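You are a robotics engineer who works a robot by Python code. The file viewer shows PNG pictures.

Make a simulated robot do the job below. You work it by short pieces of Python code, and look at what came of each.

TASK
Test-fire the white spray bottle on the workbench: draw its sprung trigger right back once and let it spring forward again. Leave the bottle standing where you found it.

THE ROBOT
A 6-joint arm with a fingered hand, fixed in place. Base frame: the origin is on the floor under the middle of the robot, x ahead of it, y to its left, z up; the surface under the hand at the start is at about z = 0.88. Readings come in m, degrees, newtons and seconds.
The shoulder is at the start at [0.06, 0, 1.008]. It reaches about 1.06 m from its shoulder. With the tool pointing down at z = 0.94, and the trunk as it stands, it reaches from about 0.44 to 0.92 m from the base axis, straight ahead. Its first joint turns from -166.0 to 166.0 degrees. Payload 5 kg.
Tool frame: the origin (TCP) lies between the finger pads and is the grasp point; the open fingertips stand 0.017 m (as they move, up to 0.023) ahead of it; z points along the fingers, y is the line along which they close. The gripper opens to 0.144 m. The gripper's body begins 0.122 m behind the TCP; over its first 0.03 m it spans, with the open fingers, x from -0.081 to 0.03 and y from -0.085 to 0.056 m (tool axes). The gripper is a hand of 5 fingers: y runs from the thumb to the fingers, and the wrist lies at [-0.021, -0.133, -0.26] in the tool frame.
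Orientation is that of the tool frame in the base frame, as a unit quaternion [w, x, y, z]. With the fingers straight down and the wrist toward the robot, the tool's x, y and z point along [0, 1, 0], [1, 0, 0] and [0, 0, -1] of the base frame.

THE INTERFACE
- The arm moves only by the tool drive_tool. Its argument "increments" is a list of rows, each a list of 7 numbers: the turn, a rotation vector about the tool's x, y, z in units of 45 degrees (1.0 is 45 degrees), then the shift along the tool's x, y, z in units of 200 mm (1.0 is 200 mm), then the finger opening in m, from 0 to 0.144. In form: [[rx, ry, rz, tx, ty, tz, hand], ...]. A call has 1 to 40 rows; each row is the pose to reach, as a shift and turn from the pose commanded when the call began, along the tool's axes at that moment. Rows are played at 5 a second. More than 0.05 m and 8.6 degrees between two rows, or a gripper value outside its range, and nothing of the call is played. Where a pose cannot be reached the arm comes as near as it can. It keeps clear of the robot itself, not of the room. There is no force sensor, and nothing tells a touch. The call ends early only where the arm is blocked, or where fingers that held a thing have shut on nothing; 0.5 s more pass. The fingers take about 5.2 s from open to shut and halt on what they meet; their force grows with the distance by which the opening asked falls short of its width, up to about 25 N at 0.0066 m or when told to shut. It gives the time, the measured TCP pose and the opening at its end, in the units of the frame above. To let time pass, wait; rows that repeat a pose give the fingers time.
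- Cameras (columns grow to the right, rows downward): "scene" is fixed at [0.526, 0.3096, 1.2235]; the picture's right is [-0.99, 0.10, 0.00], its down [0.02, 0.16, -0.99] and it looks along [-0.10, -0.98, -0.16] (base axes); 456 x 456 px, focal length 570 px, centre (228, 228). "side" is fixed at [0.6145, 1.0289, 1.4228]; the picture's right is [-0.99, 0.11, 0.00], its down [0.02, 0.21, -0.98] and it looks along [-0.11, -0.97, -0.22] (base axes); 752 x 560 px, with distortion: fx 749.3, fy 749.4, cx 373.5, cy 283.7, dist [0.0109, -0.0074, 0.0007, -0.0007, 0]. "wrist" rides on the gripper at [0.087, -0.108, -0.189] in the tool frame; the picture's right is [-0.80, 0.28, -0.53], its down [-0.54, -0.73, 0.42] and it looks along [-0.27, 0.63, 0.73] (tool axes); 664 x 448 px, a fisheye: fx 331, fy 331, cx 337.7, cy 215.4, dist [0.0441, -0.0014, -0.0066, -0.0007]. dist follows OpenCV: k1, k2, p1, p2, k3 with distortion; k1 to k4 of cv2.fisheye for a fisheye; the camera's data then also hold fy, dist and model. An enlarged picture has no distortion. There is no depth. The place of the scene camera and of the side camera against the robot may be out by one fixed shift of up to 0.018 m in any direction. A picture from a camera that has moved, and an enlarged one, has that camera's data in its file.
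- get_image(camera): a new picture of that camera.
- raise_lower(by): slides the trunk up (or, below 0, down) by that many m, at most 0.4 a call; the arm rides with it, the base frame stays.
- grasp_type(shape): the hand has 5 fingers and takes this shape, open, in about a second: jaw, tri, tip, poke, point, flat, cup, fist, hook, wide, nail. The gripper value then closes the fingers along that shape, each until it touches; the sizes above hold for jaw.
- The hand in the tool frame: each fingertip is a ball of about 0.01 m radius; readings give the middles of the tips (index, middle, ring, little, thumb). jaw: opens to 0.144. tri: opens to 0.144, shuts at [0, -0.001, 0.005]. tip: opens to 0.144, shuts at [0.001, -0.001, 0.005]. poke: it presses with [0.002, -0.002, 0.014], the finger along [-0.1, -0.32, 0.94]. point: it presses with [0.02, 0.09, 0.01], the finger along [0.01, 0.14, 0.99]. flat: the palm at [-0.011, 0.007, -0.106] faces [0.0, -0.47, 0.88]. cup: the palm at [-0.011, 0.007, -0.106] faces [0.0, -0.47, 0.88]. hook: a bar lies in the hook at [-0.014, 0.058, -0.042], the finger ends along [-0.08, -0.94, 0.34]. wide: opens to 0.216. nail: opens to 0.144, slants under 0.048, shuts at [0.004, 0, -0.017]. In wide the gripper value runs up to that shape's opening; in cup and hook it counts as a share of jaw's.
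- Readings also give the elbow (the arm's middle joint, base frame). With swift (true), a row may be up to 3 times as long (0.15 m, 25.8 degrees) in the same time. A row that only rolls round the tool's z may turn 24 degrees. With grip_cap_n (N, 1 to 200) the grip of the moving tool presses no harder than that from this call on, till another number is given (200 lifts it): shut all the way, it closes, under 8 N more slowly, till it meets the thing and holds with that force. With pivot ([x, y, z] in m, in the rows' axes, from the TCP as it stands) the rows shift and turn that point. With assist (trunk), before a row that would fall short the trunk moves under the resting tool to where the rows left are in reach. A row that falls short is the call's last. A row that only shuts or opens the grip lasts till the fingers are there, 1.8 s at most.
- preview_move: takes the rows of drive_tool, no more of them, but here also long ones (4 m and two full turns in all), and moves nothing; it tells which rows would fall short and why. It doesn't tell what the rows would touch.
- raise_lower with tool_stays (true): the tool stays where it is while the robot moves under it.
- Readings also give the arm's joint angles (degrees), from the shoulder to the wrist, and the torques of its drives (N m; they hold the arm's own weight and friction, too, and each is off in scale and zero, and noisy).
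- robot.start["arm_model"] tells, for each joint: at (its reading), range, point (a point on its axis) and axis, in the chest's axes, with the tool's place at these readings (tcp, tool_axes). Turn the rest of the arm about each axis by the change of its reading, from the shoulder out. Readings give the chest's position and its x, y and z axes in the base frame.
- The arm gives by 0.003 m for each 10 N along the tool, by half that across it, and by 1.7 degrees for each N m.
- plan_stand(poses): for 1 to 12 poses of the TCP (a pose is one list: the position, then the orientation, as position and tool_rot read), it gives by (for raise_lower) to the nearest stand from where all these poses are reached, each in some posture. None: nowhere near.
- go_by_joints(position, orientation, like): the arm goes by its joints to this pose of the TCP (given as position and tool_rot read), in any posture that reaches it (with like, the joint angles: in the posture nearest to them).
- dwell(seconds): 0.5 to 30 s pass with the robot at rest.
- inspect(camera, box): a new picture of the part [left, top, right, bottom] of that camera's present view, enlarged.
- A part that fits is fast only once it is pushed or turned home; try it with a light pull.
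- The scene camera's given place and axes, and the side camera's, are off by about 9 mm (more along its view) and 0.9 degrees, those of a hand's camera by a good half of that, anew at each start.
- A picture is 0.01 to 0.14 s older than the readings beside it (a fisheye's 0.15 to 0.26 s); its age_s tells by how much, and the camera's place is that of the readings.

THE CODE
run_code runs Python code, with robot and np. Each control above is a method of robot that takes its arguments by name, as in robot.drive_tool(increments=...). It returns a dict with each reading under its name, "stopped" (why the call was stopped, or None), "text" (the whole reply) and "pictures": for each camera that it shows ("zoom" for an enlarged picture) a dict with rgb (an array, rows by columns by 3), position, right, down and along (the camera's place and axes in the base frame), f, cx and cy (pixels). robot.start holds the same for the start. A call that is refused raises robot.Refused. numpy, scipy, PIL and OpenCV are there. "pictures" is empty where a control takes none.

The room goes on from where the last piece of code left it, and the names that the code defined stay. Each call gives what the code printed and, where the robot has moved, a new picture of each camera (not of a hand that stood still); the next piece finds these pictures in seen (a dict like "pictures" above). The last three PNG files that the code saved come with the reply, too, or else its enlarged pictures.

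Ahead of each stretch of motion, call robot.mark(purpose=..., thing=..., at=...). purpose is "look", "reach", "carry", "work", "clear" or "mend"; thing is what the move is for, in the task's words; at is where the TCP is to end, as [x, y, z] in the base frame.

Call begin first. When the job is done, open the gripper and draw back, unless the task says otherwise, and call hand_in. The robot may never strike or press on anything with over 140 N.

Request:
begin()

```text
The code runs in /workdir/runs/start0.
clock: 0.0
position: [0.1902, -0.4306, 1.1259]
tool_rot: [0.0, 0.707, 0.707, 0.0]
opening: 0.1437
shape: jaw
fingertips: [[0.0094, 0.0813, 0.0054], [-0.0163, 0.0815, 0.0056], [-0.0386, 0.0831, 0.0003], [-0.0605, 0.0801, -0.0255], [0.001, -0.0827, 0.004]]
joint angles: [90.4, 0.1, 0.0, 91.9, 2.7, 107.5, -125.8]
joint torques: [0.19, -18.31, -2.13, -16.23, 2.69, 1.41, -0.07]
elbow: [0.0606, -0.0385, 1.3603]
trunk travel left (down, up): [-0.417, 0.173]
chest position: [0.0001, -0.0004, 1.0065]
chest axes: [[1.0, -0.0002, 0.0003], [0.0002, 1.0, 0.0007], [-0.0003, -0.0007, 1.0]]
at 0 s; pictures: scene, wrist, side
```

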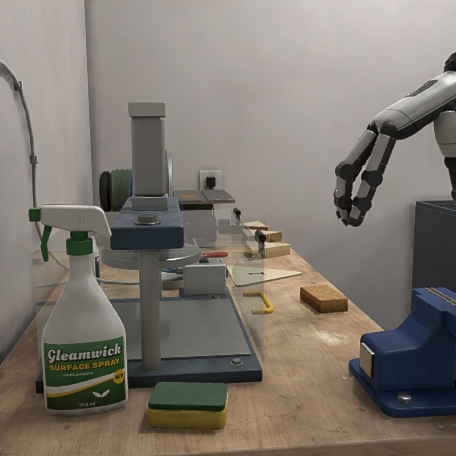

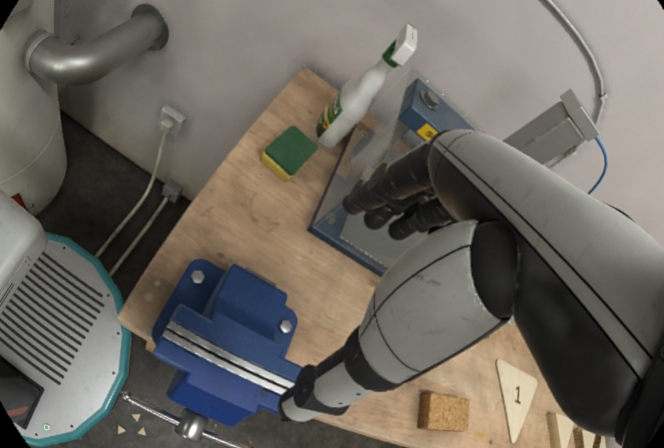

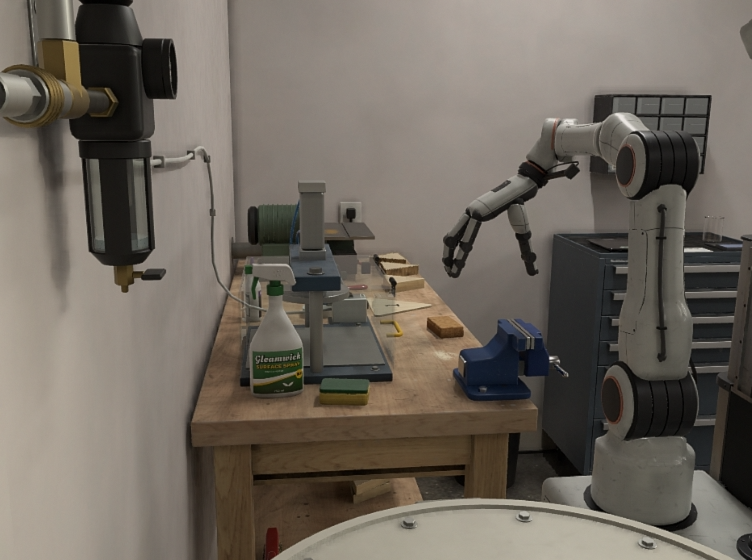

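```python
print(robot.start.keys())
print(robot.start['text'])
print(robot.start['arm_model'])
for k,p in robot.start['pictures'].items():
    print(k,{a:b for a,b in p.items() if a!='rgb'})
from PIL import Image
a=robot.inspect(camera='scene',box=[0,190,150,340]); Image.fromarray(a['pictures']['zoom']['rgb']).save('a.png')
b=robot.inspect(camera='side',box=[200,245,360,405]); Image.fromarray(b['pictures']['zoom']['rgb']).save('b.png')
c=robot.inspect(camera='wrist',box=[300,10,450,160]); Image.fromarray(c['pictures']['zoom']['rgb']).save('c.png')
for z in (a,b,c):
    p=z['pictures']['zoom'];print(p['rgb'].shape,{a:b for a,b in p.items() if a!='rgb'})
```

```text
dict_keys(['stopped', 'text', 'clock', 'position', 'tool_rot', 'opening', 'shape', 'fingertips', 'joint angles', 'joint torques', 'elbow', 'trunk travel left (down, up)', 'chest position', 'chest axes', 'pictures', 'arm_model'])
clock: 0.0
position: [0.1902, -0.4306, 1.1259]
tool_rot: [0.0, 0.707, 0.707, 0.0]
opening: 0.1437
shape: jaw
fingertips: [[0.0094, 0.0813, 0.0054], [-0.0163, 0.0815, 0.0056], [-0.0386, 0.0831, 0.0003], [-0.0605, 0.0801, -0.0255], [0.001, -0.0827, 0.004]]
joint angles: [90.4, 0.1, 0.0, 91.9, 2.7, 107.5, -125.8]
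joint torques: [0.19, -18.31, -2.13, -16.23, 2.69, 1.41, -0.07]
elbow: [0.0606, -0.0385, 1.3603]
trunk travel left (down, up): [-0.417, 0.173]
chest position: [0.0001, -0.0004, 1.0065]
chest axes: [[1.0, -0.0002, 0.0003], [0.0002, 1.0, 0.0007], [-0.0003, -0.0007, 1.0]]
{'at': [90.36, 0.14, 0.0, 91.88, 2.71, 107.52, -125.8], 'range': [[-164.0, 164.0], [-84.0, 118.0], [0.0, 0.0], [2.0, 147.0], [-164.0, 164.0], [-164.0, 164.0], [-172.0, 172.0]], 'point': [[0.0602, 0.0006, -0.1714], [0.0603, 0.0007, 0.0002], [0.0603, 0.0005, 0.1063], [0.0601, -0.039, 0.3539], [0.0593, -0.1716, 0.3885], [0.0575, -0.4504, 0.3789], [0.0996, -0.4505, 0.3229]], 'axis': [[-0.0003, -0.0007, -1.0], [1.0, -0.0063, -0.0003], [0.0, 0.0, 0.0], [1.0, -0.0063, -0.0003], [-0.0063, -0.9994, -0.0345], [0.8618, -0.5067, 0.0234], [0.6016, -0.0008, -0.7988]], 'slides': [False, False, False, False, False, False, False], 'tcp': [0.1908, -0.4293, 0.1186], 'tool_axes': [[0.0003, 1.0, -0.0007], [1.0, -0.0003, -0.0002], [-0.0002, -0.0007, -1.0]]}
scene {'position': array([0.526 , 0.3096, 1.2235]), 'right': array([-0.9946,  0.104 ,  0.    ]), 'down': array([ 0.0167,  0.16  , -0.987 ]), 'along': array([-0.1026, -0.9816, -0.1608]), 'f': 570.2, 'cx': 228.0, 'cy': 228.0, 'age_s': 0.031}
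wrist {'position': array([ 0.0831, -0.3441,  1.3142]), 'right': array([ 0.2814, -0.798 ,  0.5329]), 'down': array([-0.7263, -0.5401, -0.4252]), 'along': array([ 0.6271, -0.2674, -0.7315]), 'f': 331.0, 'cx': 337.7, 'cy': 215.4, 'fy': 331.0, 'dist': array([ 0.0441, -0.0014, -0.0066, -0.0007]), 'model': 'fisheye', 'age_s': 0.196}
side {'position': array([0.6145, 1.0289, 1.4228]), 'right': array([-0.9934,  0.1144,  0.    ]), 'down': array([ 0.0247,  0.2141, -0.9765]), 'along': array([-0.1117, -0.9701, -0.2155]), 'f': 749.3, 'cx': 373.5, 'cy': 283.7, 'fy': 749.4, 'dist': array([ 0.0109, -0.0074,  0.0007, -0.0007,  0.    ]), 'model': 'radial', 'age_s': 0.035}
(456, 456, 3) {'position': array([0.526 , 0.3096, 1.2235]), 'right': array([-0.9946,  0.104 ,  0.    ]), 'down': array([ 0.0167,  0.16  , -0.987 ]), 'along': array([-0.1026, -0.9816, -0.1608]), 'f': 1733.4, 'cx': 693.1, 'cy': 115.5, 'age_s': 0.031}
(561, 752, 3) {'position': array([0.6145, 1.0289, 1.4228]), 'right': array([-0.9934,  0.1144,  0.    ]), 'down': array([ 0.0247,  0.2141, -0.9765]), 'along': array([-0.1117, -0.9701, -0.2155]), 'f': 2628.6, 'cx': 703.5, 'cy': 135.6, 'age_s': 0.035}
(664, 664, 3) {'position': array([ 0.0831, -0.3441,  1.3142]), 'right': array([ 0.2814, -0.798 ,  0.5329]), 'down': array([-0.7263, -0.5401, -0.4252]), 'along': array([ 0.6271, -0.2674, -0.7315]), 'f': 1186.1, 'cx': 172.1, 'cy': 864.7, 'age_s': 0.196}
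at 0 s; pictures: a.png, b.png, c.png
```

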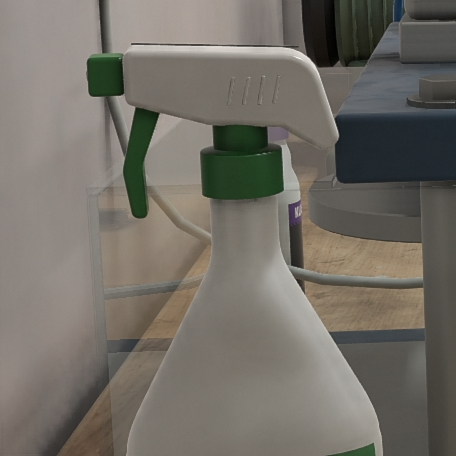

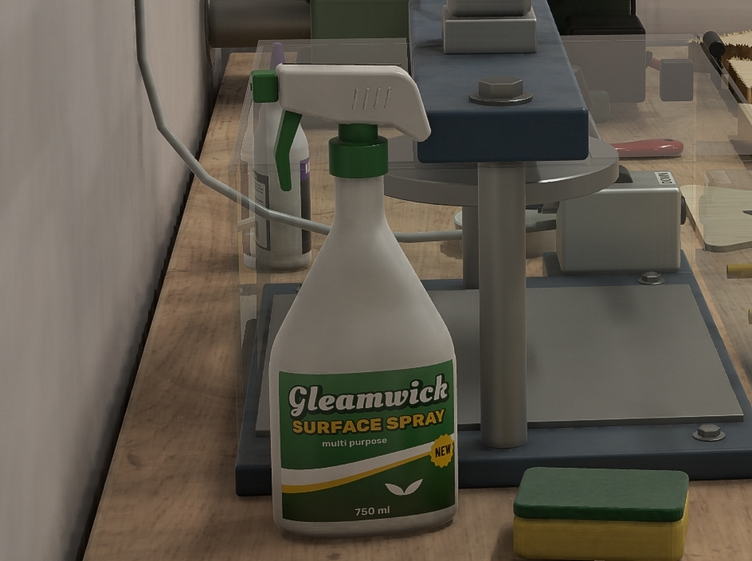

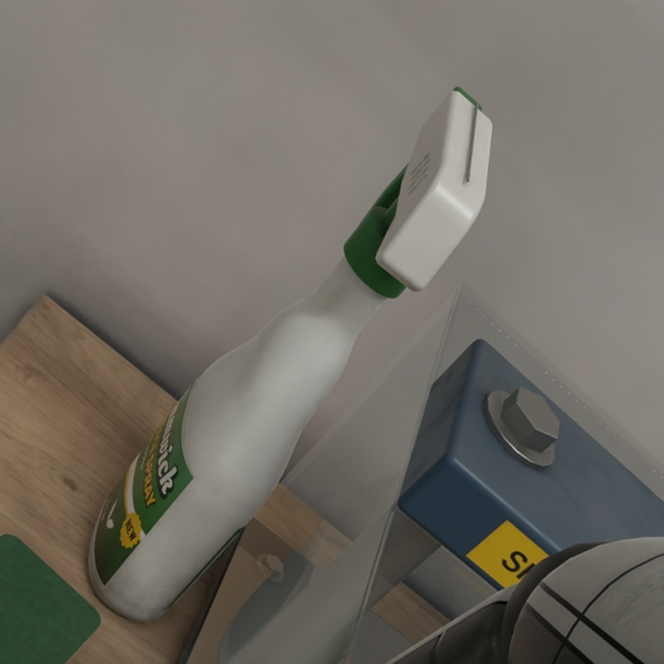

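```python
def zoom(cam,box,fn):
    a=robot.inspect(camera=cam,box=box); p=a['pictures']['zoom']; Image.fromarray(p['rgb']).save(fn); 
    print(fn,p['rgb'].shape,p['f'],p['cx'],p['cy']); return p
A=zoom('scene',[20,195,120,295],'a.png')
B=zoom('side',[220,250,330,332],'b.png')
C=zoom('wrist',[360,15,440,95],'c.png')
def ray(p,uv):
    d=p['along']+p['right']*(uv[0]-p['cx'])/p['f']+p['down']*(uv[1]-p['cy'])/p.get('fy',p['f'])
    return np.array(p['position']),d/np.linalg.norm(d)
import cv2
def rayd(p,uv):
    if 'dist' not in p: return ray(p,uv)
    K=np.array([[p['f'],0,p['cx']],[0,p['fy'],p['cy']],[0,0,1.]])
    pts=np.array([[uv]],float)
    n=(cv2.fisheye.undistortPoints(pts,K,np.array(p['dist'])) if p['model']=='fisheye' else cv2.undistortPoints(pts,K,np.array(p['dist'])))[0,0]
    d=p['along']+p['right']*n[0]+p['down']*n[1]
    return np.array(p['position']),d/np.linalg.norm(d)
def tri(*rays):
    M=np.zeros((3,3));v=np.zeros(3)
    for o,d in rays:
        P=np.eye(3)-np.outer(d,d);M+=P;v+=P@o
    x=np.linalg.solve(M,v)
    return x.round(4),[round(float(np.linalg.norm((np.eye(3)-np.outer(d,d))@(x-o))),4) for o,d in rays]
def proj(p,X):
    X=np.atleast_2d(X)-p['position']
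    c=np.stack([X@p['right'],X@p['down'],X@p['along']],1)
    if 'dist' in p:
        K=np.array([[p['f'],0,p['cx']],[0,p['fy'],p['cy']],[0,0,1.]])
        if p['model']=='fisheye':
            return cv2.fisheye.projectPoints(c[None].astype(float),np.zeros(3),np.zeros(3),K,np.array(p['dist']))[0][0]
        return cv2.projectPoints(c,np.zeros(3),np.zeros(3),K,np.array(p['dist']))[0][:,0]
    return np.stack([p['cx']+p['f']*c[:,0]/c[:,2],p['cy']+p['f']*c[:,1]/c[:,2]],1)
def onz(r,z):
    o,d=r; return (o+d*(z-o[2])/d[2]).round(4)
```

```text
a.png (456, 456, 3) 2600.0 948.5 150.5
b.png (561, 752, 3) 5127.9 1049.5 230.4
c.png (664, 664, 3) 2058.5 -109.2 1443.7
at 0 s; pictures: a.png, b.png, c.png
```

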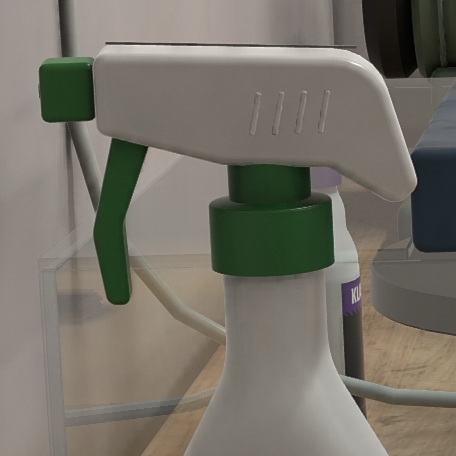

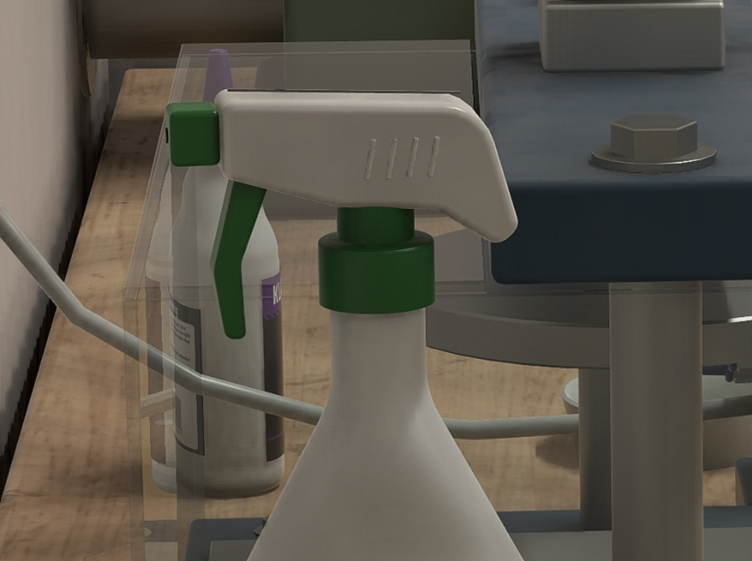

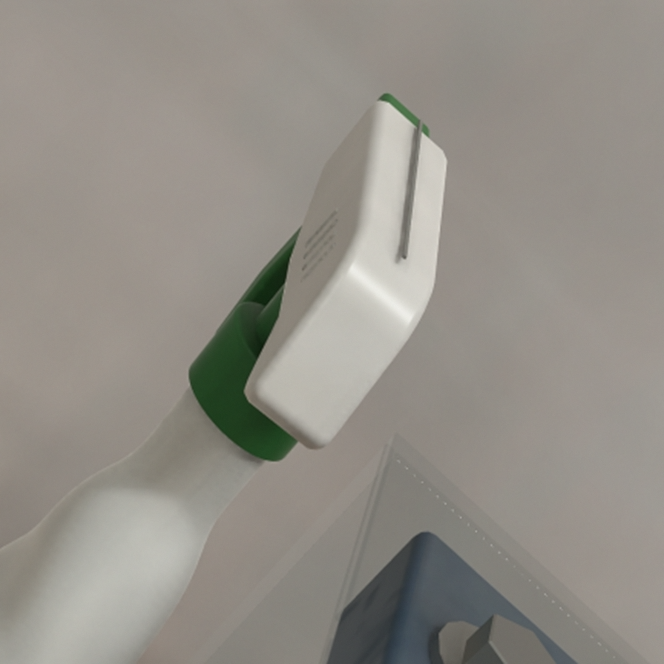

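```python
S0=robot.start['pictures']
print('seam front',tri(ray(A,(106,43)),ray(B,(228,90)),ray(C,(420,121))), tri(ray(A,(106,43)),ray(C,(420,121))), tri(ray(B,(228,90)),ray(C,(420,121))))
print('seam back',tri(ray(A,(356,46)),ray(B,(459,92)),ray(C,(403,258))),tri(ray(A,(356,46)),ray(C,(403,258))),tri(ray(B,(459,92)),ray(C,(403,258))))
print('tail',tri(ray(A,(405,197)),ray(B,(505,238)),ray(C,(283,422))))
print('trig tip',tri(ray(A,(119,303)),ray(B,(234,337))))
print('sponge corner', tri(rayd(S0['scene'],(188,393)),rayd(S0['side'],(344,385)),rayd(S0['wrist'],(290,149))))
print('bolt', tri(rayd(S0['scene'],(146,217)),rayd(S0['side'],(315,269)),rayd(S0['wrist'],(431,98))))
print('vise bolt', tri(rayd(S0['scene'],(405,396)),rayd(S0['side'],(483,387)),rayd(S0['wrist'],(198,277))))
from scipy.spatial.transform import Rotation as R
def Rq(q): return R.from_quat([q[1],q[2],q[3],q[0]])
def qR(r): q=r.as_quat(); return [float(q[3]),float(q[0]),float(q[1]),float(q[2])]
tips=Rq(robot.start['tool_rot']).apply(robot.start['fingertips'])+robot.start['position']
print(tips)
print(proj(S0['scene'],tips));print(proj(S0['side'],tips));print(proj(S0['wrist'],tips))
D=zoom('scene',[310,130,420,240],'a.png'); print(proj(D,tips))
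E=zoom('side',[420,160,580,290],'b.png'); print(proj(E,tips))
def draw(p,X,fn,col=(255,0,0),r=3):
    im=np.ascontiguousarray(p['rgb']).copy()
    for u in proj(p,X): cv2.circle(im,(int(round(u[0])),int(round(u[1]))),r,col,1)
    Image.fromarray(im).save(fn)
draw(D,tips,'a.png');draw(E,tips,'b.png');draw(S0['wrist'],tips,'c.png')
```

```text
seam front (array([ 0.6814, -0.4088,  1.146 ]), [0.007, 0.0038, 0.0032]) (array([ 0.6811, -0.4083,  1.1442]), [0.0051, 0.0051]) (array([ 0.682 , -0.4086,  1.1495]), [0.0004, 0.0004])
seam back (array([ 0.6165, -0.4184,  1.1423]), [0.0062, 0.0038, 0.0025]) (array([ 0.6159, -0.4179,  1.1406]), [0.0043, 0.0043]) (array([ 0.6173, -0.4184,  1.1454]), [0.0007, 0.0007])
tail (array([ 0.6049, -0.4198,  1.0999]), [0.0067, 0.0028, 0.004])
trig tip (array([ 0.6848, -0.4351,  1.0667]), [0.0051, 0.0051])
sponge corner (array([ 0.5072, -0.3686,  0.9038]), [0.0018, 0.0071, 0.0053])
bolt (array([ 0.5596, -0.4909,  1.1148]), [0.005, 0.0046, 0.0006])
vise bolt (array([ 0.2296, -0.3517,  0.8952]), [0.0026, 0.0071, 0.005])
[[ 0.2715 -0.4212  1.1205]
 [ 0.2717 -0.4469  1.1203]
 [ 0.2733 -0.4692  1.1256]
 [ 0.2703 -0.4911  1.1514]
 [ 0.1075 -0.4296  1.1219]]
[[360.88369887 213.35752892]
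 [354.52754231 210.98808684]
 [348.48535406 205.22367868]
 [346.39182719 185.62619714]
 [474.54266673 209.85110981]]
[[460.24049418 271.92593156]
 [457.29833852 269.52892524]
 [454.2090043  264.93946308]
 [453.61090846 250.84706578]
 [537.7645527  268.62181691]]
[[351.04447275 200.27159239]
 [374.14429925 216.5335453 ]
 [397.29234822 226.24444352]
 [435.02356317 230.19698212]
 [291.92603512 399.66062399]]
a.png (456, 456, 3) 2363.7 -339.9 406.3
[[210.95443534 345.60128221]
 [184.60570285 335.77902641]
 [159.55849071 311.88332041]
 [150.8800104  230.64416377]
 [682.11490941 331.06581598]]
b.png (561, 752, 3) 3233.2 -169.8 533.6
[[204.52644255 482.76937733]
 [191.83158112 472.42871206]
 [178.50254867 452.62779476]
 [175.92874885 391.82009414]
 [538.98019322 468.44868197]]
at 0 s; pictures: a.png, b.png, c.png
```

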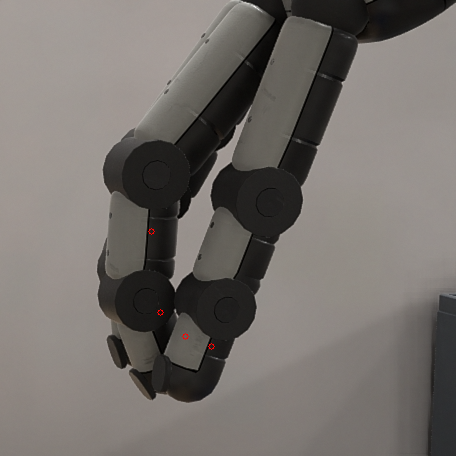

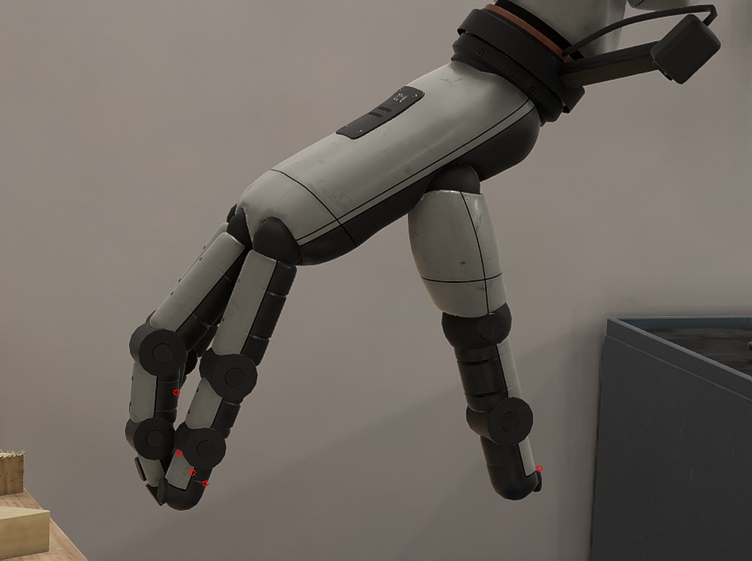

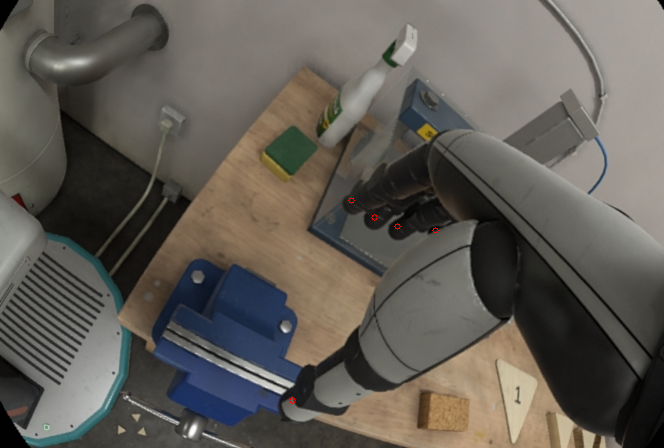

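```python
def offs(p,X,uv):
    o,d=ray(p,uv); v=X-o; return v-d*(v@d)
oS=offs(D,tips[0],(190,372)); oE=(offs(E,tips[0],(183,488))+offs(E,tips[4],(514,478)))/2
print(oS,oE)
OFF={'scene':oS,'side':oE}
def cor(p,cam):
    q=dict(p); q['position']=p['position']+OFF[cam]; return q
Ac,Bc=cor(A,'scene'),cor(B,'side')
sf=tri(ray(Ac,(106,43)),ray(Bc,(228,90)),ray(C,(420,121)));sb=tri(ray(Ac,(356,46)),ray(Bc,(459,92)),ray(C,(403,258)))
tl=tri(ray(Ac,(405,197)),ray(Bc,(505,238)),ray(C,(283,422)))
print(sf,sb,tl)
u=sf[0]-sb[0];yaw=np.degrees(np.arctan2(u[1],u[0]));print(yaw)
u=np.array([np.cos(np.radians(yaw)),np.sin(np.radians(yaw)),0]);n=np.array([-u[1],u[0],0])
def onpl(r,P,n):
    o,d=r; return (o+d*((P-o)@n)/(d@n)).round(4)
for nm,a_,b_ in [('knee front',(94,235),(213,262)),('tip',(119,303),(234,337)),('collar front',(210,238),(319,272)),('collar back',(333,233),(435,270)),('collar back bottom',(334,264),(435,303)),('collar back top',(332,198),(434,238)),('nozzle',(40,90),(167,134)),('tail low',(400,201),(498,241))]:
    print(nm,onpl(ray(Ac,a_),sb[0],n),onpl(ray(Bc,b_),sb[0],n))
Sc,Ec=cor(S0['scene'],'scene'),cor(S0['side'],'side')
print('bench corner wall',tri(rayd(Ec,(191,423)),rayd(S0['wrist'],(305,67))))
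print('bench corner near',tri(rayd(Ec,(537,408)),rayd(S0['wrist'],(118,317))))
print('press plate corner',tri(rayd(Sc,(111,228)),rayd(S0['wrist'],(417,80))))
def pose_rot(phi,yaw):
    s,c=np.sin(np.radians(phi)),np.cos(np.radians(phi))
    return R.from_euler('z',yaw,degrees=True)*R.from_matrix(np.array([[0,c,-s],[1,0,0],[0,-s,-c]]).T)
def rows_to(p0,r0,poses):
    rows=[]
    for p,r,o in poses:
        rows.append([*((r0.inv()*r).as_rotvec(degrees=True)/45),*(r0.inv().apply(np.array(p)-p0)/0.2),o])
    return [[float(x) for x in r] for r in rows]
P0=np.array(robot.start['position']);R0=Rq(robot.start['tool_rot'])
for phi in (60,75,90):
    r=pose_rot(phi,yaw); g=np.array([0.647,-0.408,1.093])
    pre=g-r.apply([0,0,0.08])
    print(phi,robot.plan_stand(poses=[[*map(float,g),*qR(r)],[*map(float,pre),*qR(r)]])['text'])
    print(robot.preview_move(increments=rows_to(P0,R0,[(pre,r,0.1),(g,r,0.1)]))['text'])
```

```text
[-0.00634379  0.0008457   0.00856451] [-0.01049479  0.00224019  0.00372598]
(array([ 0.6727, -0.4075,  1.1509]), [0.0033, 0.0026, 0.0008]) (array([ 0.6077, -0.417 ,  1.1474]), [0.0025, 0.0023, 0.0003]) (array([ 0.5961, -0.4184,  1.1053]), [0.0032, 0.0016, 0.0024])
8.3151257567919
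knee front [ 0.6792 -0.4066  1.0952] [ 0.6775 -0.4068  1.1039]
tip [ 0.6737 -0.4074  1.0759] [ 0.6724 -0.4075  1.0817]
collar front [ 0.6491 -0.4109  1.0929] [ 0.648  -0.4111  1.0993]
collar back [ 0.6164 -0.4157  1.0927] [ 0.6151 -0.4159  1.0979]
collar back bottom [ 0.6165 -0.4157  1.0839] [ 0.6154 -0.4159  1.0882]
collar back top [ 0.6163 -0.4157  1.1026] [ 0.6151 -0.4159  1.1073]
nozzle [ 0.6909 -0.4048  1.1356] [ 0.689  -0.4051  1.1416]
tail low [ 0.598  -0.4184  1.1009] [ 0.5969 -0.4186  1.1054]
bench corner wall (array([ 0.7885, -0.2887,  0.879 ]), [0.0012, 0.0012])
bench corner near (array([ 0.1313, -0.2896,  0.8784]), [0.0018, 0.0018])
press plate corner (array([ 0.5978, -0.4633,  1.1077]), [0.0003, 0.0003])
60 by: 0.0
every row is in reach
fingertips at the last pose, as now bent (base frame): [[0.727, -0.396, 1.083], [0.73, -0.409, 1.104], [0.732, -0.415, 1.127], [0.728, -0.404, 1.159], [0.566, -0.422, 1.092]]
75 by: 0.0
every row is in reach
fingertips at the last pose, as now bent (base frame): [[0.728, -0.398, 1.083], [0.73, -0.406, 1.107], [0.731, -0.406, 1.131], [0.725, -0.387, 1.159], [0.566, -0.423, 1.092]]
90 by: 0.0
every row is in reach
fingertips at the last pose, as now bent (base frame): [[0.728, -0.401, 1.084], [0.729, -0.402, 1.109], [0.729, -0.396, 1.132], [0.723, -0.37, 1.154], [0.566, -0.423, 1.093]]
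at 0 s; pictures: scene, wrist, side
```

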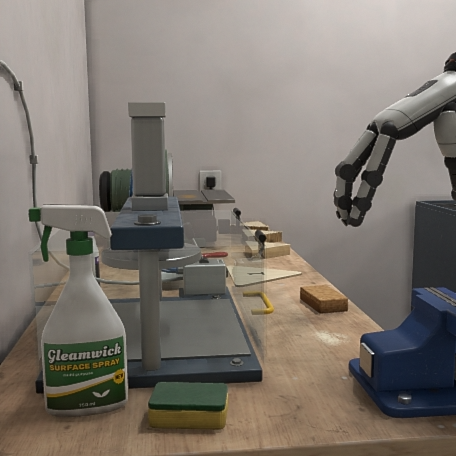

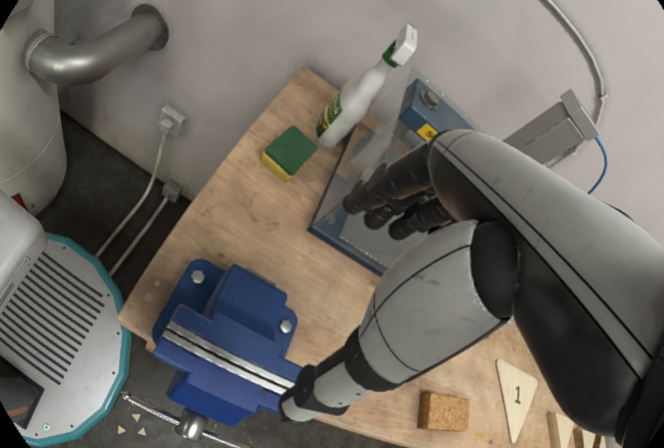

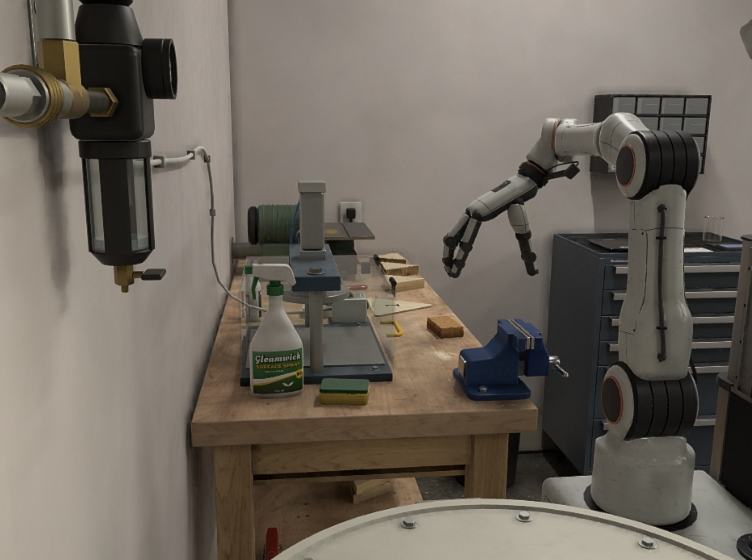

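```python
AM=robot.start['arm_model']; CH=np.array(robot.start['chest position'])
def fk(q):
    Rr=R.identity();t=np.zeros(3);pts=[]
    for i in range(7):
        ax=np.array(AM['axis'][i]);pt=np.array(AM['point'][i])
        pts.append(Rr.apply(pt)+t+CH)
        if np.linalg.norm(ax)<.5: continue
        r=R.from_rotvec(ax/np.linalg.norm(ax)*np.radians(q[i]-AM['at'][i]))
        t=t+Rr.apply(pt-r.apply(pt));Rr=Rr*r
    return Rr.apply(AM['tcp'])+t+CH,Rr*R.from_matrix(np.array(AM['tool_axes']).T),np.array(pts)
from scipy.optimize import least_squares
def ik(p,r,q0):
    idx=[0,1,3,4,5,6]
    def f(x):
        q=np.zeros(7);q[idx]=x;a,b,_=fk(q);return np.r_[a-p,0.3*(b.inv()*r).as_rotvec()]
    s=least_squares(f,np.array(q0)[idx]);q=np.zeros(7);q[idx]=s.x;return q,np.linalg.norm(s.fun)
from scipy.spatial.transform import Slerp
def bez(P,t):
    P=[np.array(p,float) for p in P]
    while len(P)>1: P=[a*(1-t)+b*t for a,b in zip(P,P[1:])]
    return P[0]
np.set_printoptions(suppress=True,precision=4,linewidth=170)
for phi in (75,90):
    r=pose_rot(phi,yaw); g=np.array([0.647,-0.406,1.094]); pre=g-r.apply([0,0,0.09])
    sl=Slerp([0,1],R.concatenate([R0,r]));q=np.array(robot.start['joint angles'])
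    for t in np.linspace(0,1,11):
        p=bez([P0,[0.33,-0.30,1.14],[0.55,-0.24,1.11],pre],t);q,e=ik(p,sl(t),q);pts=fk(q)[2]
        print(round(t,1),p,q.round(0),round(e,4),pts[3].round(2),pts[5].round(2),pts[6].round(2))
    q,e=ik(g,r,q);print(q.round(0),e)
# tank
for uv in [(480,500),(280,555),(740,555)]:
    print([onz(rayd(Ec,uv),z) for z in (0.9,1.0,1.1)])
for uv in [(65,160),(45,200),(30,20),(150,28),(40,55)]:
    print(uv,[onz(rayd(S0['wrist'],uv),z) for z in (0.0,0.3,0.6,0.9)])
```

```text
0.0 [ 0.1902 -0.4306  1.1259] [  90.    0.    0.   92.    3.  108. -126.] 0.0 [ 0.06 -0.04  1.36] [ 0.06 -0.45  1.39] [ 0.1  -0.45  1.33]
0.1 [ 0.2343 -0.3936  1.1289] [  84.  -11.    0.  102.    9.   95. -120.] 0.0 [0.06 0.03 1.36] [ 0.1  -0.38  1.39] [ 0.14 -0.39  1.33]
0.2 [ 0.282  -0.3613  1.1297] [  75.  -20.    0.  111.   13.   82. -113.] 0.0 [0.04 0.08 1.35] [ 0.14 -0.32  1.38] [ 0.19 -0.33  1.33]
0.3 [ 0.3318 -0.334   1.1289] [  64.  -26.    0.  117.   13.   67. -101.] 0.0 [0.01 0.11 1.34] [ 0.19 -0.26  1.37] [ 0.23 -0.28  1.32]
0.4 [ 0.3826 -0.3122  1.1269] [ 50. -29.   0. 121.   8.  52. -86.] 0.0 [-0.03  0.11  1.34] [ 0.24 -0.21  1.36] [ 0.28 -0.23  1.31]
0.5 [ 0.4331 -0.2963  1.1241] [ 37. -28.   0. 123.  -6.  39. -65.] 0.0 [-0.05  0.08  1.34] [ 0.28 -0.17  1.34] [ 0.33 -0.2   1.3 ]
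0.6 [ 0.4818 -0.2868  1.1212] [ 26. -25.   0. 124. -30.  31. -39.] 0.0 [-0.04  0.05  1.34] [ 0.33 -0.13  1.32] [ 0.38 -0.17  1.28]
0.7 [ 0.5277 -0.2839  1.1186] [ 19. -19.   0. 123. -58.  28. -12.] 0.0 [-0.01  0.03  1.35] [ 0.37 -0.11  1.29] [ 0.42 -0.15  1.26]
0.8 [ 0.5692 -0.2882  1.1167] [ 15. -13.   0. 122. -84.  30.   9.] 0.0 [0.02 0.01 1.36] [ 0.41 -0.09  1.26] [ 0.46 -0.13  1.24]
0.9 [ 0.6052 -0.3001  1.1161] [  13.   -6.    0.  120. -105.   33.   23.] 0.0 [0.06 0.   1.36] [ 0.44 -0.09  1.23] [ 0.49 -0.13  1.21]
1.0 [ 0.6344 -0.32    1.1173] [  13.   -1.    0.  118. -122.   38.   33.] 0.0 [ 0.1  -0.01  1.36] [ 0.47 -0.1   1.21] [ 0.52 -0.14  1.19]
[  24.    7.    0.  113. -137.   30.   49.] 1.9799720851997403e-07
0.0 [ 0.1902 -0.4306  1.1259] [  90.    0.    0.   92.    3.  108. -126.] 0.0 [ 0.06 -0.04  1.36] [ 0.06 -0.45  1.39] [ 0.1  -0.45  1.33]
0.1 [ 0.2343 -0.3936  1.1289] [  84.  -12.    0.  103.    9.   94. -121.] 0.0 [0.06 0.03 1.36] [ 0.1  -0.38  1.39] [ 0.14 -0.38  1.33]
0.2 [ 0.282  -0.3612  1.1295] [  75.  -22.    0.  113.   14.   79. -113.] 0.0 [0.04 0.09 1.35] [ 0.14 -0.3   1.38] [ 0.19 -0.32  1.33]
0.3 [ 0.3318 -0.3339  1.1283] [  62.  -29.    0.  120.   14.   62. -101.] 0.0 [-0.    0.12  1.33] [ 0.19 -0.24  1.37] [ 0.23 -0.26  1.32]
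0.4 [ 0.3826 -0.312   1.1254] [ 47. -33.   0. 125.   5.  44. -81.] 0.0 [-0.05  0.11  1.33] [ 0.24 -0.18  1.34] [ 0.28 -0.21  1.3 ]
0.5 [ 0.433  -0.2959  1.1212] [ 32. -31.   0. 129. -20.  31. -51.] 0.0 [-0.07  0.08  1.33] [ 0.28 -0.14  1.32] [ 0.33 -0.17  1.28]
0.6 [ 0.4818 -0.2861  1.1162] [ 21. -27.   0. 130. -59.  27. -13.] 0.0 [-0.05  0.04  1.34] [ 0.33 -0.1   1.28] [ 0.37 -0.14  1.25]
0.7 [ 0.5275 -0.2829  1.1106] [ 14. -19.   0. 130. -94.  32.  16.] 0.0 [-0.02  0.02  1.35] [ 0.37 -0.08  1.24] [ 0.42 -0.12  1.22]
0.8 [ 0.569  -0.2867  1.1048] [  11.  -11.    0.  129. -118.   40.   32.] 0.0 [0.03 0.01 1.36] [ 0.41 -0.06  1.2 ] [ 0.45 -0.11  1.19]
0.9 [ 0.6049 -0.2979  1.0992] [  10.   -2.    0.  127. -136.   50.   39.] 0.0 [ 0.08 -0.    1.36] [ 0.44 -0.06  1.16] [ 0.49 -0.11  1.15]
1.0 [ 0.634  -0.3169  1.094 ] [  11.    6.    0.  125. -151.   60.   41.] 0.0 [ 0.13 -0.01  1.35] [ 0.46 -0.08  1.12] [ 0.51 -0.13  1.12]
[  22.   11.    0.  118. -160.   52.   51.] 7.742197814086138e-08
[array([0.3437, 0.0858, 0.9   ]), array([0.3931, 0.2654, 1.    ]), array([0.4426, 0.4449, 1.1   ])]
[array([0.6233, 0.1906, 0.9   ]), array([0.6196, 0.3502, 1.    ]), array([0.616 , 0.5099, 1.1   ])]
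[array([0.0591, 0.2549, 0.9   ]), array([0.1626, 0.4023, 1.    ]), array([0.2661, 0.5498, 1.1   ])]
(65, 160) [array([0.6166, 0.405 , 0.    ]), array([0.4948, 0.234 , 0.3   ]), array([0.373, 0.063, 0.6  ]), array([ 0.2513, -0.108 ,  0.9   ])]
(45, 200) [array([ 0.4252,  0.3429, -0.    ]), array([0.3471, 0.1861, 0.3   ]), array([0.269 , 0.0292, 0.6   ]), array([ 0.1909, -0.1276,  0.9   ])]
(30, 20) [array([1.1296, 1.3527, 0.    ]), array([0.8907, 0.9654, 0.3   ]), array([0.6518, 0.578 , 0.6   ]), array([0.4129, 0.1907, 0.9   ])]
(150, 28) [array([1.6109, 0.7499, 0.    ]), array([1.2621, 0.5002, 0.3   ]), array([0.9134, 0.2504, 0.6   ]), array([0.5646, 0.0007, 0.9   ])]
(40, 55) [array([0.9777, 1.0255, 0.    ]), array([0.7735, 0.7128, 0.3   ]), array([0.5693, 0.4002, 0.6   ]), array([0.3651, 0.0876, 0.9   ])]
at 0 s; pictures: none, as the robot has not moved
```

```python
robot.mark(purpose='reach',thing='trigger of the white spray bottle',at=[0.647,-0.406,1.094])
s=robot.grasp_type(shape='tip');print(s['text'])
D2=zoom('scene',[310,100,450,240],'a.png')
E2=zoom('side',[420,160,580,290],'b.png')
```

```text
clock: 0.9
position: [0.19, -0.4304, 1.1257]
tool_rot: [0.0, 0.708, 0.706, 0.0]
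opening: 0.1399
shape: tip
fingertips: [[0.0005, 0.0765, 0.006], [-0.0128, -0.0051, -0.0607], [-0.0358, -0.0108, -0.075], [-0.052, -0.0133, -0.0792], [0.001, -0.0827, 0.004]]
joint angles: [90.4, 0.1, 0.0, 92.0, 2.8, 107.4, -125.8]
joint torques: [-0.35, -18.54, -1.96, -16.29, 2.52, 1.25, -0.04]
elbow: [0.0606, -0.0385, 1.3603]
trunk travel left (down, up): [-0.417, 0.173]
chest position: [0.0001, -0.0004, 1.0065]
chest axes: [[1.0, 0.0, 0.0003], [0.0, 1.0, 0.0007], [-0.0003, -0.0007, 1.0]]
a.png (456, 456, 3) 1857.2 -267.1 416.9
b.png (561, 752, 3) 3233.2 -169.8 533.6
at 1 s; pictures: scene, wrist, side, a.png, b.png
```

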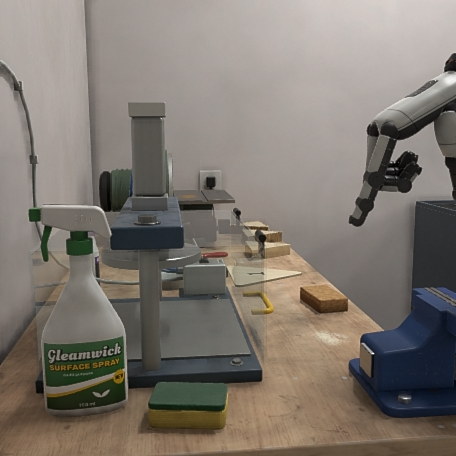

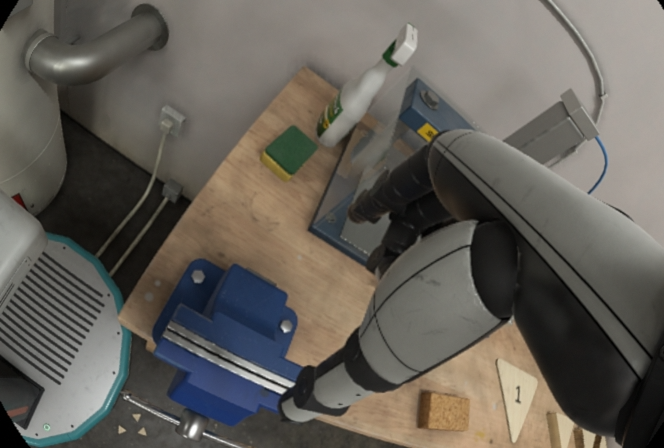

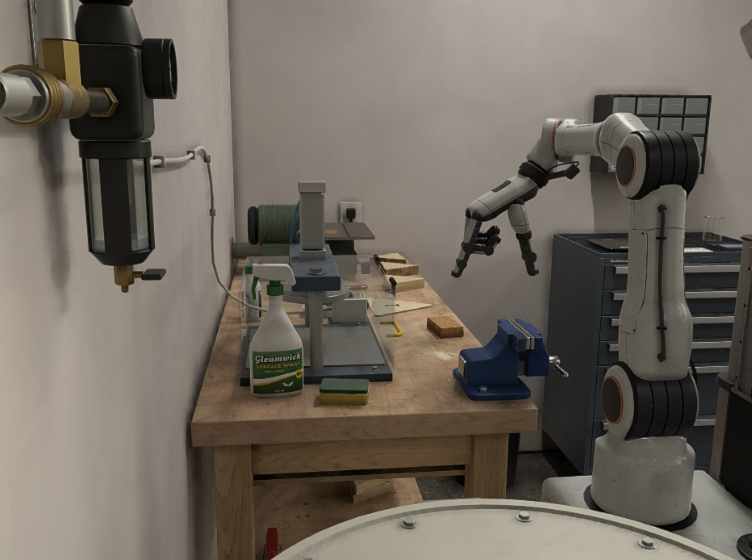

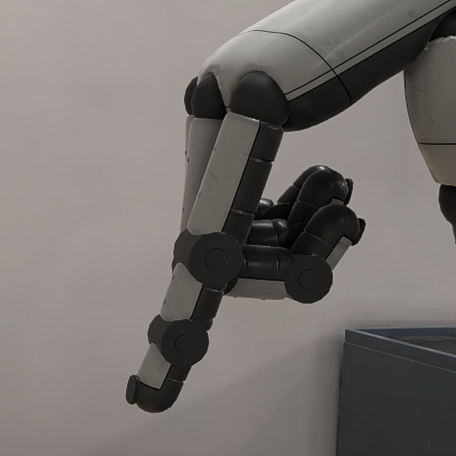

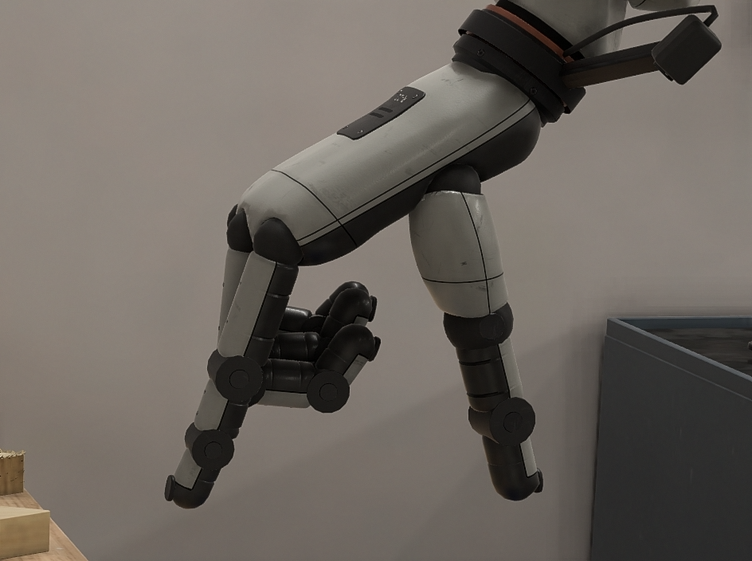

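```python
RG=pose_rot(85,yaw); g=np.array([0.647,-0.406,1.094]); pre=g-RG.apply([0,0,0.07])
P1=np.array(s['position']);R1=Rq(s['tool_rot'])
sl=Slerp([0,1],R.concatenate([R1,RG]))
N=20;poses=[]
for i in range(1,N+1):
    t=i/N;t=t*t*(3-2*t)
    poses.append((bez([P1,[0.33,-0.32,1.13],[0.60,-0.25,1.105],pre],t),sl(t),0.14+(0.092-0.14)*t))
rows=rows_to(P1,R1,poses)
print(robot.preview_move(increments=rows)['text'])
robot.mark(purpose='reach',thing='trigger of the white spray bottle',at=[float(x) for x in pre])
s=robot.drive_tool(increments=rows);print(s['text']);print(pre,qR(RG))
def tipsw(s): return Rq(s['tool_rot']).apply(s['fingertips'])+s['position']
print(tipsw(s))
```

```text
would fall short: row 7, 8, 9, 10, 11, 12, 13, 14, 15, 16, 17, 18, 19, 20 (row 7: the arm would meet the robot's body; short by 0.011 m and 2.0 degrees; another posture of the arm reaches the last pose; with assist the robot looks for a place from which the rows are in reach)
fingertips at the last pose, as now bent (base frame): [[0.713, -0.33, 1.099], [0.623, -0.277, 1.119], [0.617, -0.266, 1.143], [0.612, -0.264, 1.159], [0.555, -0.351, 1.1]]
clock: 2.8
position: [0.3202, -0.3526, 1.1242]
tool_rot: [0.144, 0.681, 0.706, -0.128]
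opening: 0.1294
shape: tip
fingertips: [[0.0001, 0.0687, 0.0069], [-0.0126, -0.0059, -0.0665], [-0.0346, -0.0105, -0.0795], [-0.051, -0.0117, -0.0881], [-0.0001, -0.0719, 0.0064]]
joint angles: [66.5, -23.9, 0.0, 116.0, 14.3, 68.0, -105.0]
joint torques: [-0.18, -10.2, -2.42, -18.47, 1.92, -0.36, 0.11]
elbow: [0.0156, 0.0997, 1.3461]
out of reach, approached as far as the arm can: row 7 (row 7: the arm would meet the robot's body; short by 0.013 m and 2.0 degrees)
joints allow a turn about the tool's z of: [0.0, -70.0]
trunk travel left (down, up): [-0.417, 0.173]
chest position: [-0.0008, -0.0011, 1.0072]
chest axes: [[1.0, -0.0001, 0.0001], [0.0001, 1.0, 0.0001], [-0.0001, -0.0001, 1.0]]
[ 0.6369 -0.337   1.1001] [0.5110913429241366, 0.482165448408369, 0.5577583273560205, -0.4418232314106781]
[[ 0.389  -0.3524  1.1188]
 [ 0.3128 -0.3394  1.1904]
 [ 0.3085 -0.355   1.2107]
 [ 0.3075 -0.367   1.2248]
 [ 0.2486 -0.3579  1.1172]]
at 3 s; pictures: scene, wrist, side
```

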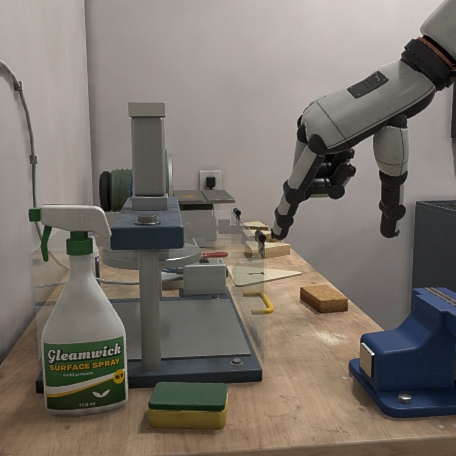

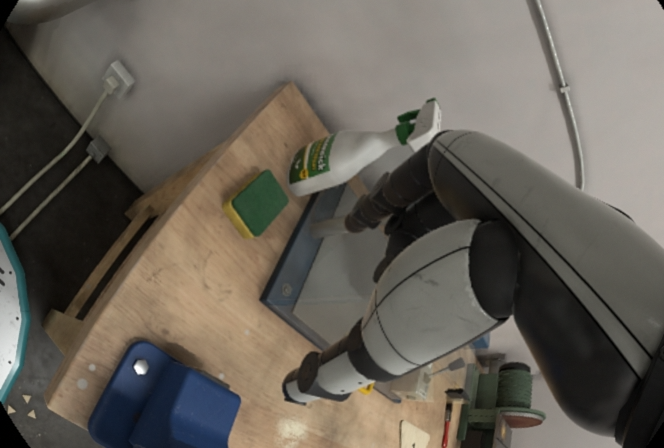

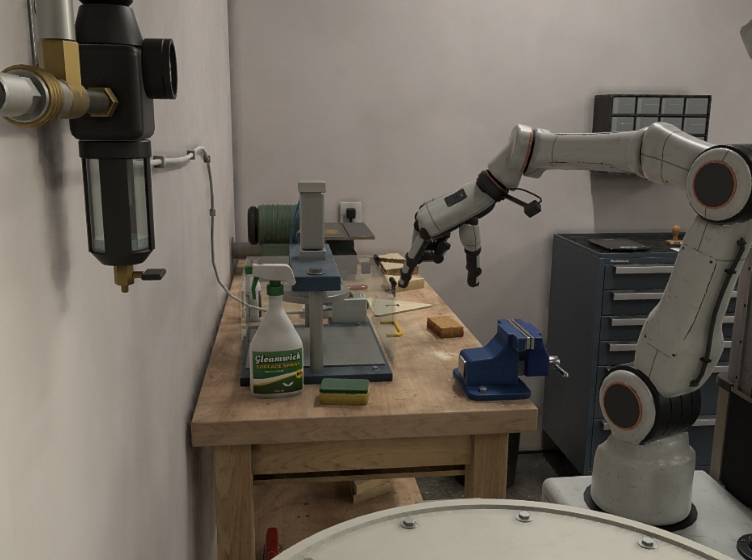

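```python
s1=s; S1=dict(seen)
C1=zoom('wrist',[375,85,455,165],'c.png')
D1=zoom('scene',[260,120,420,280],'a.png')
P1=np.array(s['position']);R1=Rq(s['tool_rot'])
sl=Slerp([0,1],R.concatenate([R1,RG]))
N=17;poses=[];q=np.array(s['joint angles'])
for i in range(1,N+1):
    t0=i/N;t=t0*t0*(3-2*t0)
    poses.append((bez([P1,[0.50,-0.345,1.135],[0.61,-0.315,1.12],pre],t),sl(t**1.25),0.129+(0.092-0.129)*t))
    q,e=ik(*poses[-1][:2],q);print(poses[-1][0],q.round(0))
rows=rows_to(P1,R1,poses)
print(np.linalg.norm(np.diff(np.array([[0]*7]+rows)[:,:3],axis=0),axis=1).max()*45)
print(robot.preview_move(increments=rows)['text'])
```

```text
c.png (664, 664, 3) 2408.8 -270.2 1034.0
a.png (456, 456, 3) 1625.0 -91.2 307.8
[ 0.3256 -0.3524  1.1245] [  66.  -24.    0.  116.   14.   68. -104.]
[ 0.3405 -0.3516  1.1253] [  63.  -23.    0.  115.   14.   65. -101.]
[ 0.3632 -0.3503  1.1264] [ 59. -23.   0. 115.  13.  60. -97.]
[ 0.3916 -0.3483  1.1273] [ 53. -22.   0. 115.  11.  54. -90.]
[ 0.4235 -0.3456  1.1278] [ 47. -21.   0. 115.   7.  47. -83.]
[ 0.4569 -0.3423  1.1276] [ 41. -19.   0. 115.   0.  40. -73.]
[ 0.4901 -0.3388  1.1267] [ 35. -17.   0. 116. -10.  33. -60.]
[ 0.5213 -0.3353  1.1249] [ 30. -15.   0. 116. -26.  27. -43.]
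[ 0.5495 -0.3323  1.1223] [ 25. -12.   0. 117. -48.  24. -22.]
[ 0.5738 -0.3301  1.1191] [ 21. -10.   0. 117. -73.  24.   1.]
[ 0.5938 -0.3291  1.1155] [ 18.  -7.   0. 118. -96.  27.  18.]
[ 0.6093 -0.3293  1.1117] [  16.   -4.    0.  119. -112.   32.   30.]
[ 0.6208 -0.3306  1.1081] [  15.   -1.    0.  120. -125.   37.   36.]
[ 0.6286 -0.3326  1.1049] [  14.    1.    0.  121. -134.   42.   40.]
[ 0.6335 -0.3347  1.1024] [  14.    3.    0.  121. -140.   46.   42.]
[ 0.6361 -0.3364  1.1007] [  14.    4.    0.  122. -144.   49.   43.]
[ 0.6369 -0.337   1.1001] [  14.    4.    0.  122. -145.   50.   43.]
5.992580291244847
every row is in reach
fingertips at the last pose, as now bent (base frame): [[0.706, -0.337, 1.102], [0.622, -0.275, 1.121], [0.616, -0.266, 1.144], [0.613, -0.259, 1.161], [0.567, -0.355, 1.101]]
at 3 s; pictures: scene, wrist, side, c.png, a.png
```

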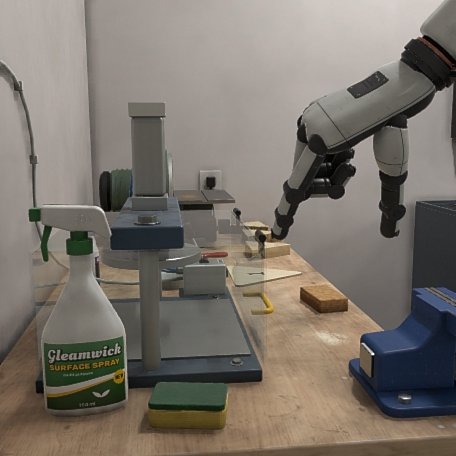

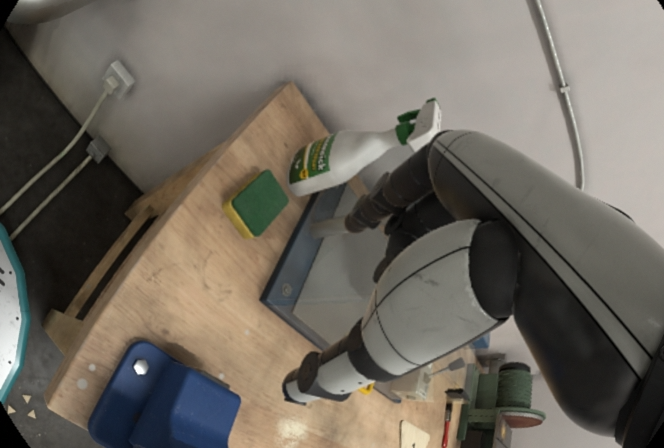

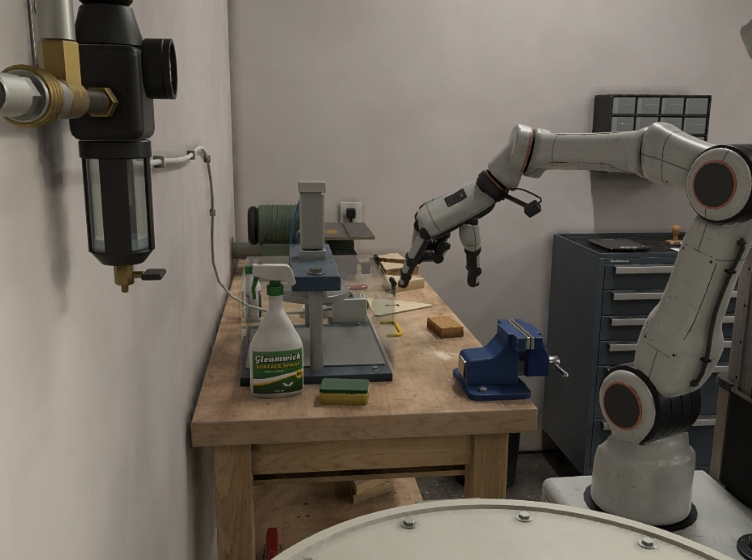

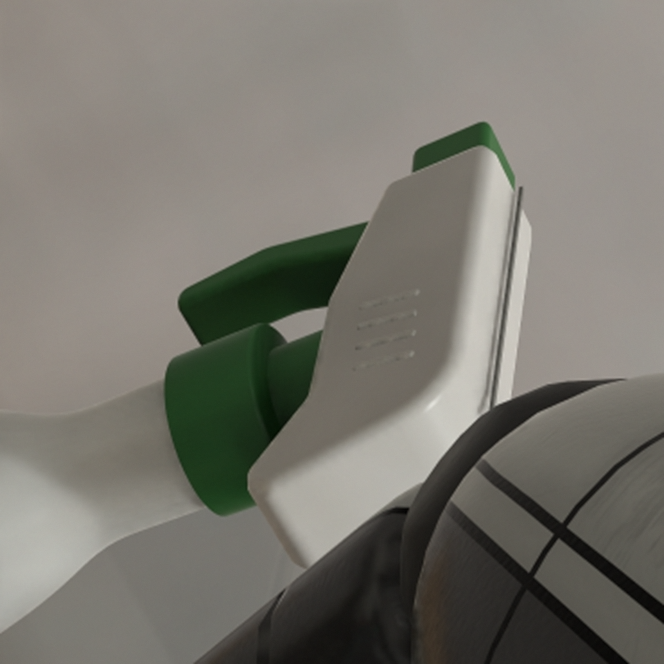

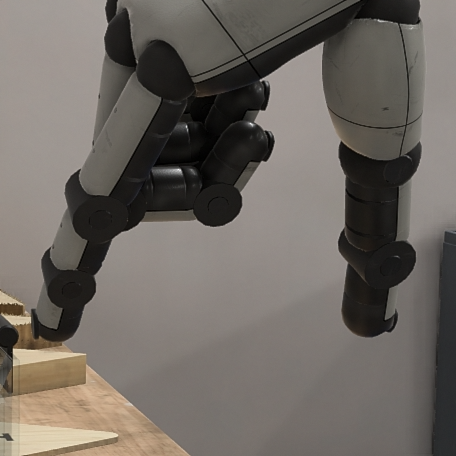

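```python
robot.mark(purpose='reach',thing='trigger of the white spray bottle',at=[float(x) for x in pre])
s=robot.drive_tool(increments=rows);print(s['text']);print(pre,qR(RG))
print(tipsw(s))
```

```text
clock: 7.4
position: [0.6372, -0.3398, 1.1031]
tool_rot: [0.511, 0.483, 0.557, -0.442]
opening: 0.0932
shape: tip
fingertips: [[0.0, 0.0559, 0.0058], [-0.0124, -0.0044, -0.0673], [-0.0349, -0.01, -0.0785], [-0.0521, -0.0118, -0.088], [-0.0001, -0.0566, 0.0052]]
joint angles: [14.3, 4.3, 0.0, 121.9, -145.1, 49.7, 43.2]
joint torques: [-0.46, -22.01, -1.96, -17.39, -1.25, 2.1, 0.26]
elbow: [0.1239, -0.0196, 1.359]
joints allow a turn about the tool's z of: [30.0, -20.0]
trunk travel left (down, up): [-0.417, 0.173]
chest position: [0.0013, 0.0009, 1.0079]
chest axes: [[1.0, 0.0, -0.0007], [0.0, 1.0, 0.0], [0.0007, 0.0, 1.0]]
[ 0.6369 -0.337   1.1001] [0.5110913429241366, 0.482165448408369, 0.5577583273560205, -0.4418232314106781]
[[ 0.6934 -0.3375  1.1027]
 [ 0.6234 -0.2751  1.1213]
 [ 0.6165 -0.2668  1.1447]
 [ 0.6136 -0.2592  1.1626]
 [ 0.5819 -0.353   1.1027]]
at 7 s; pictures: scene, wrist, side
```

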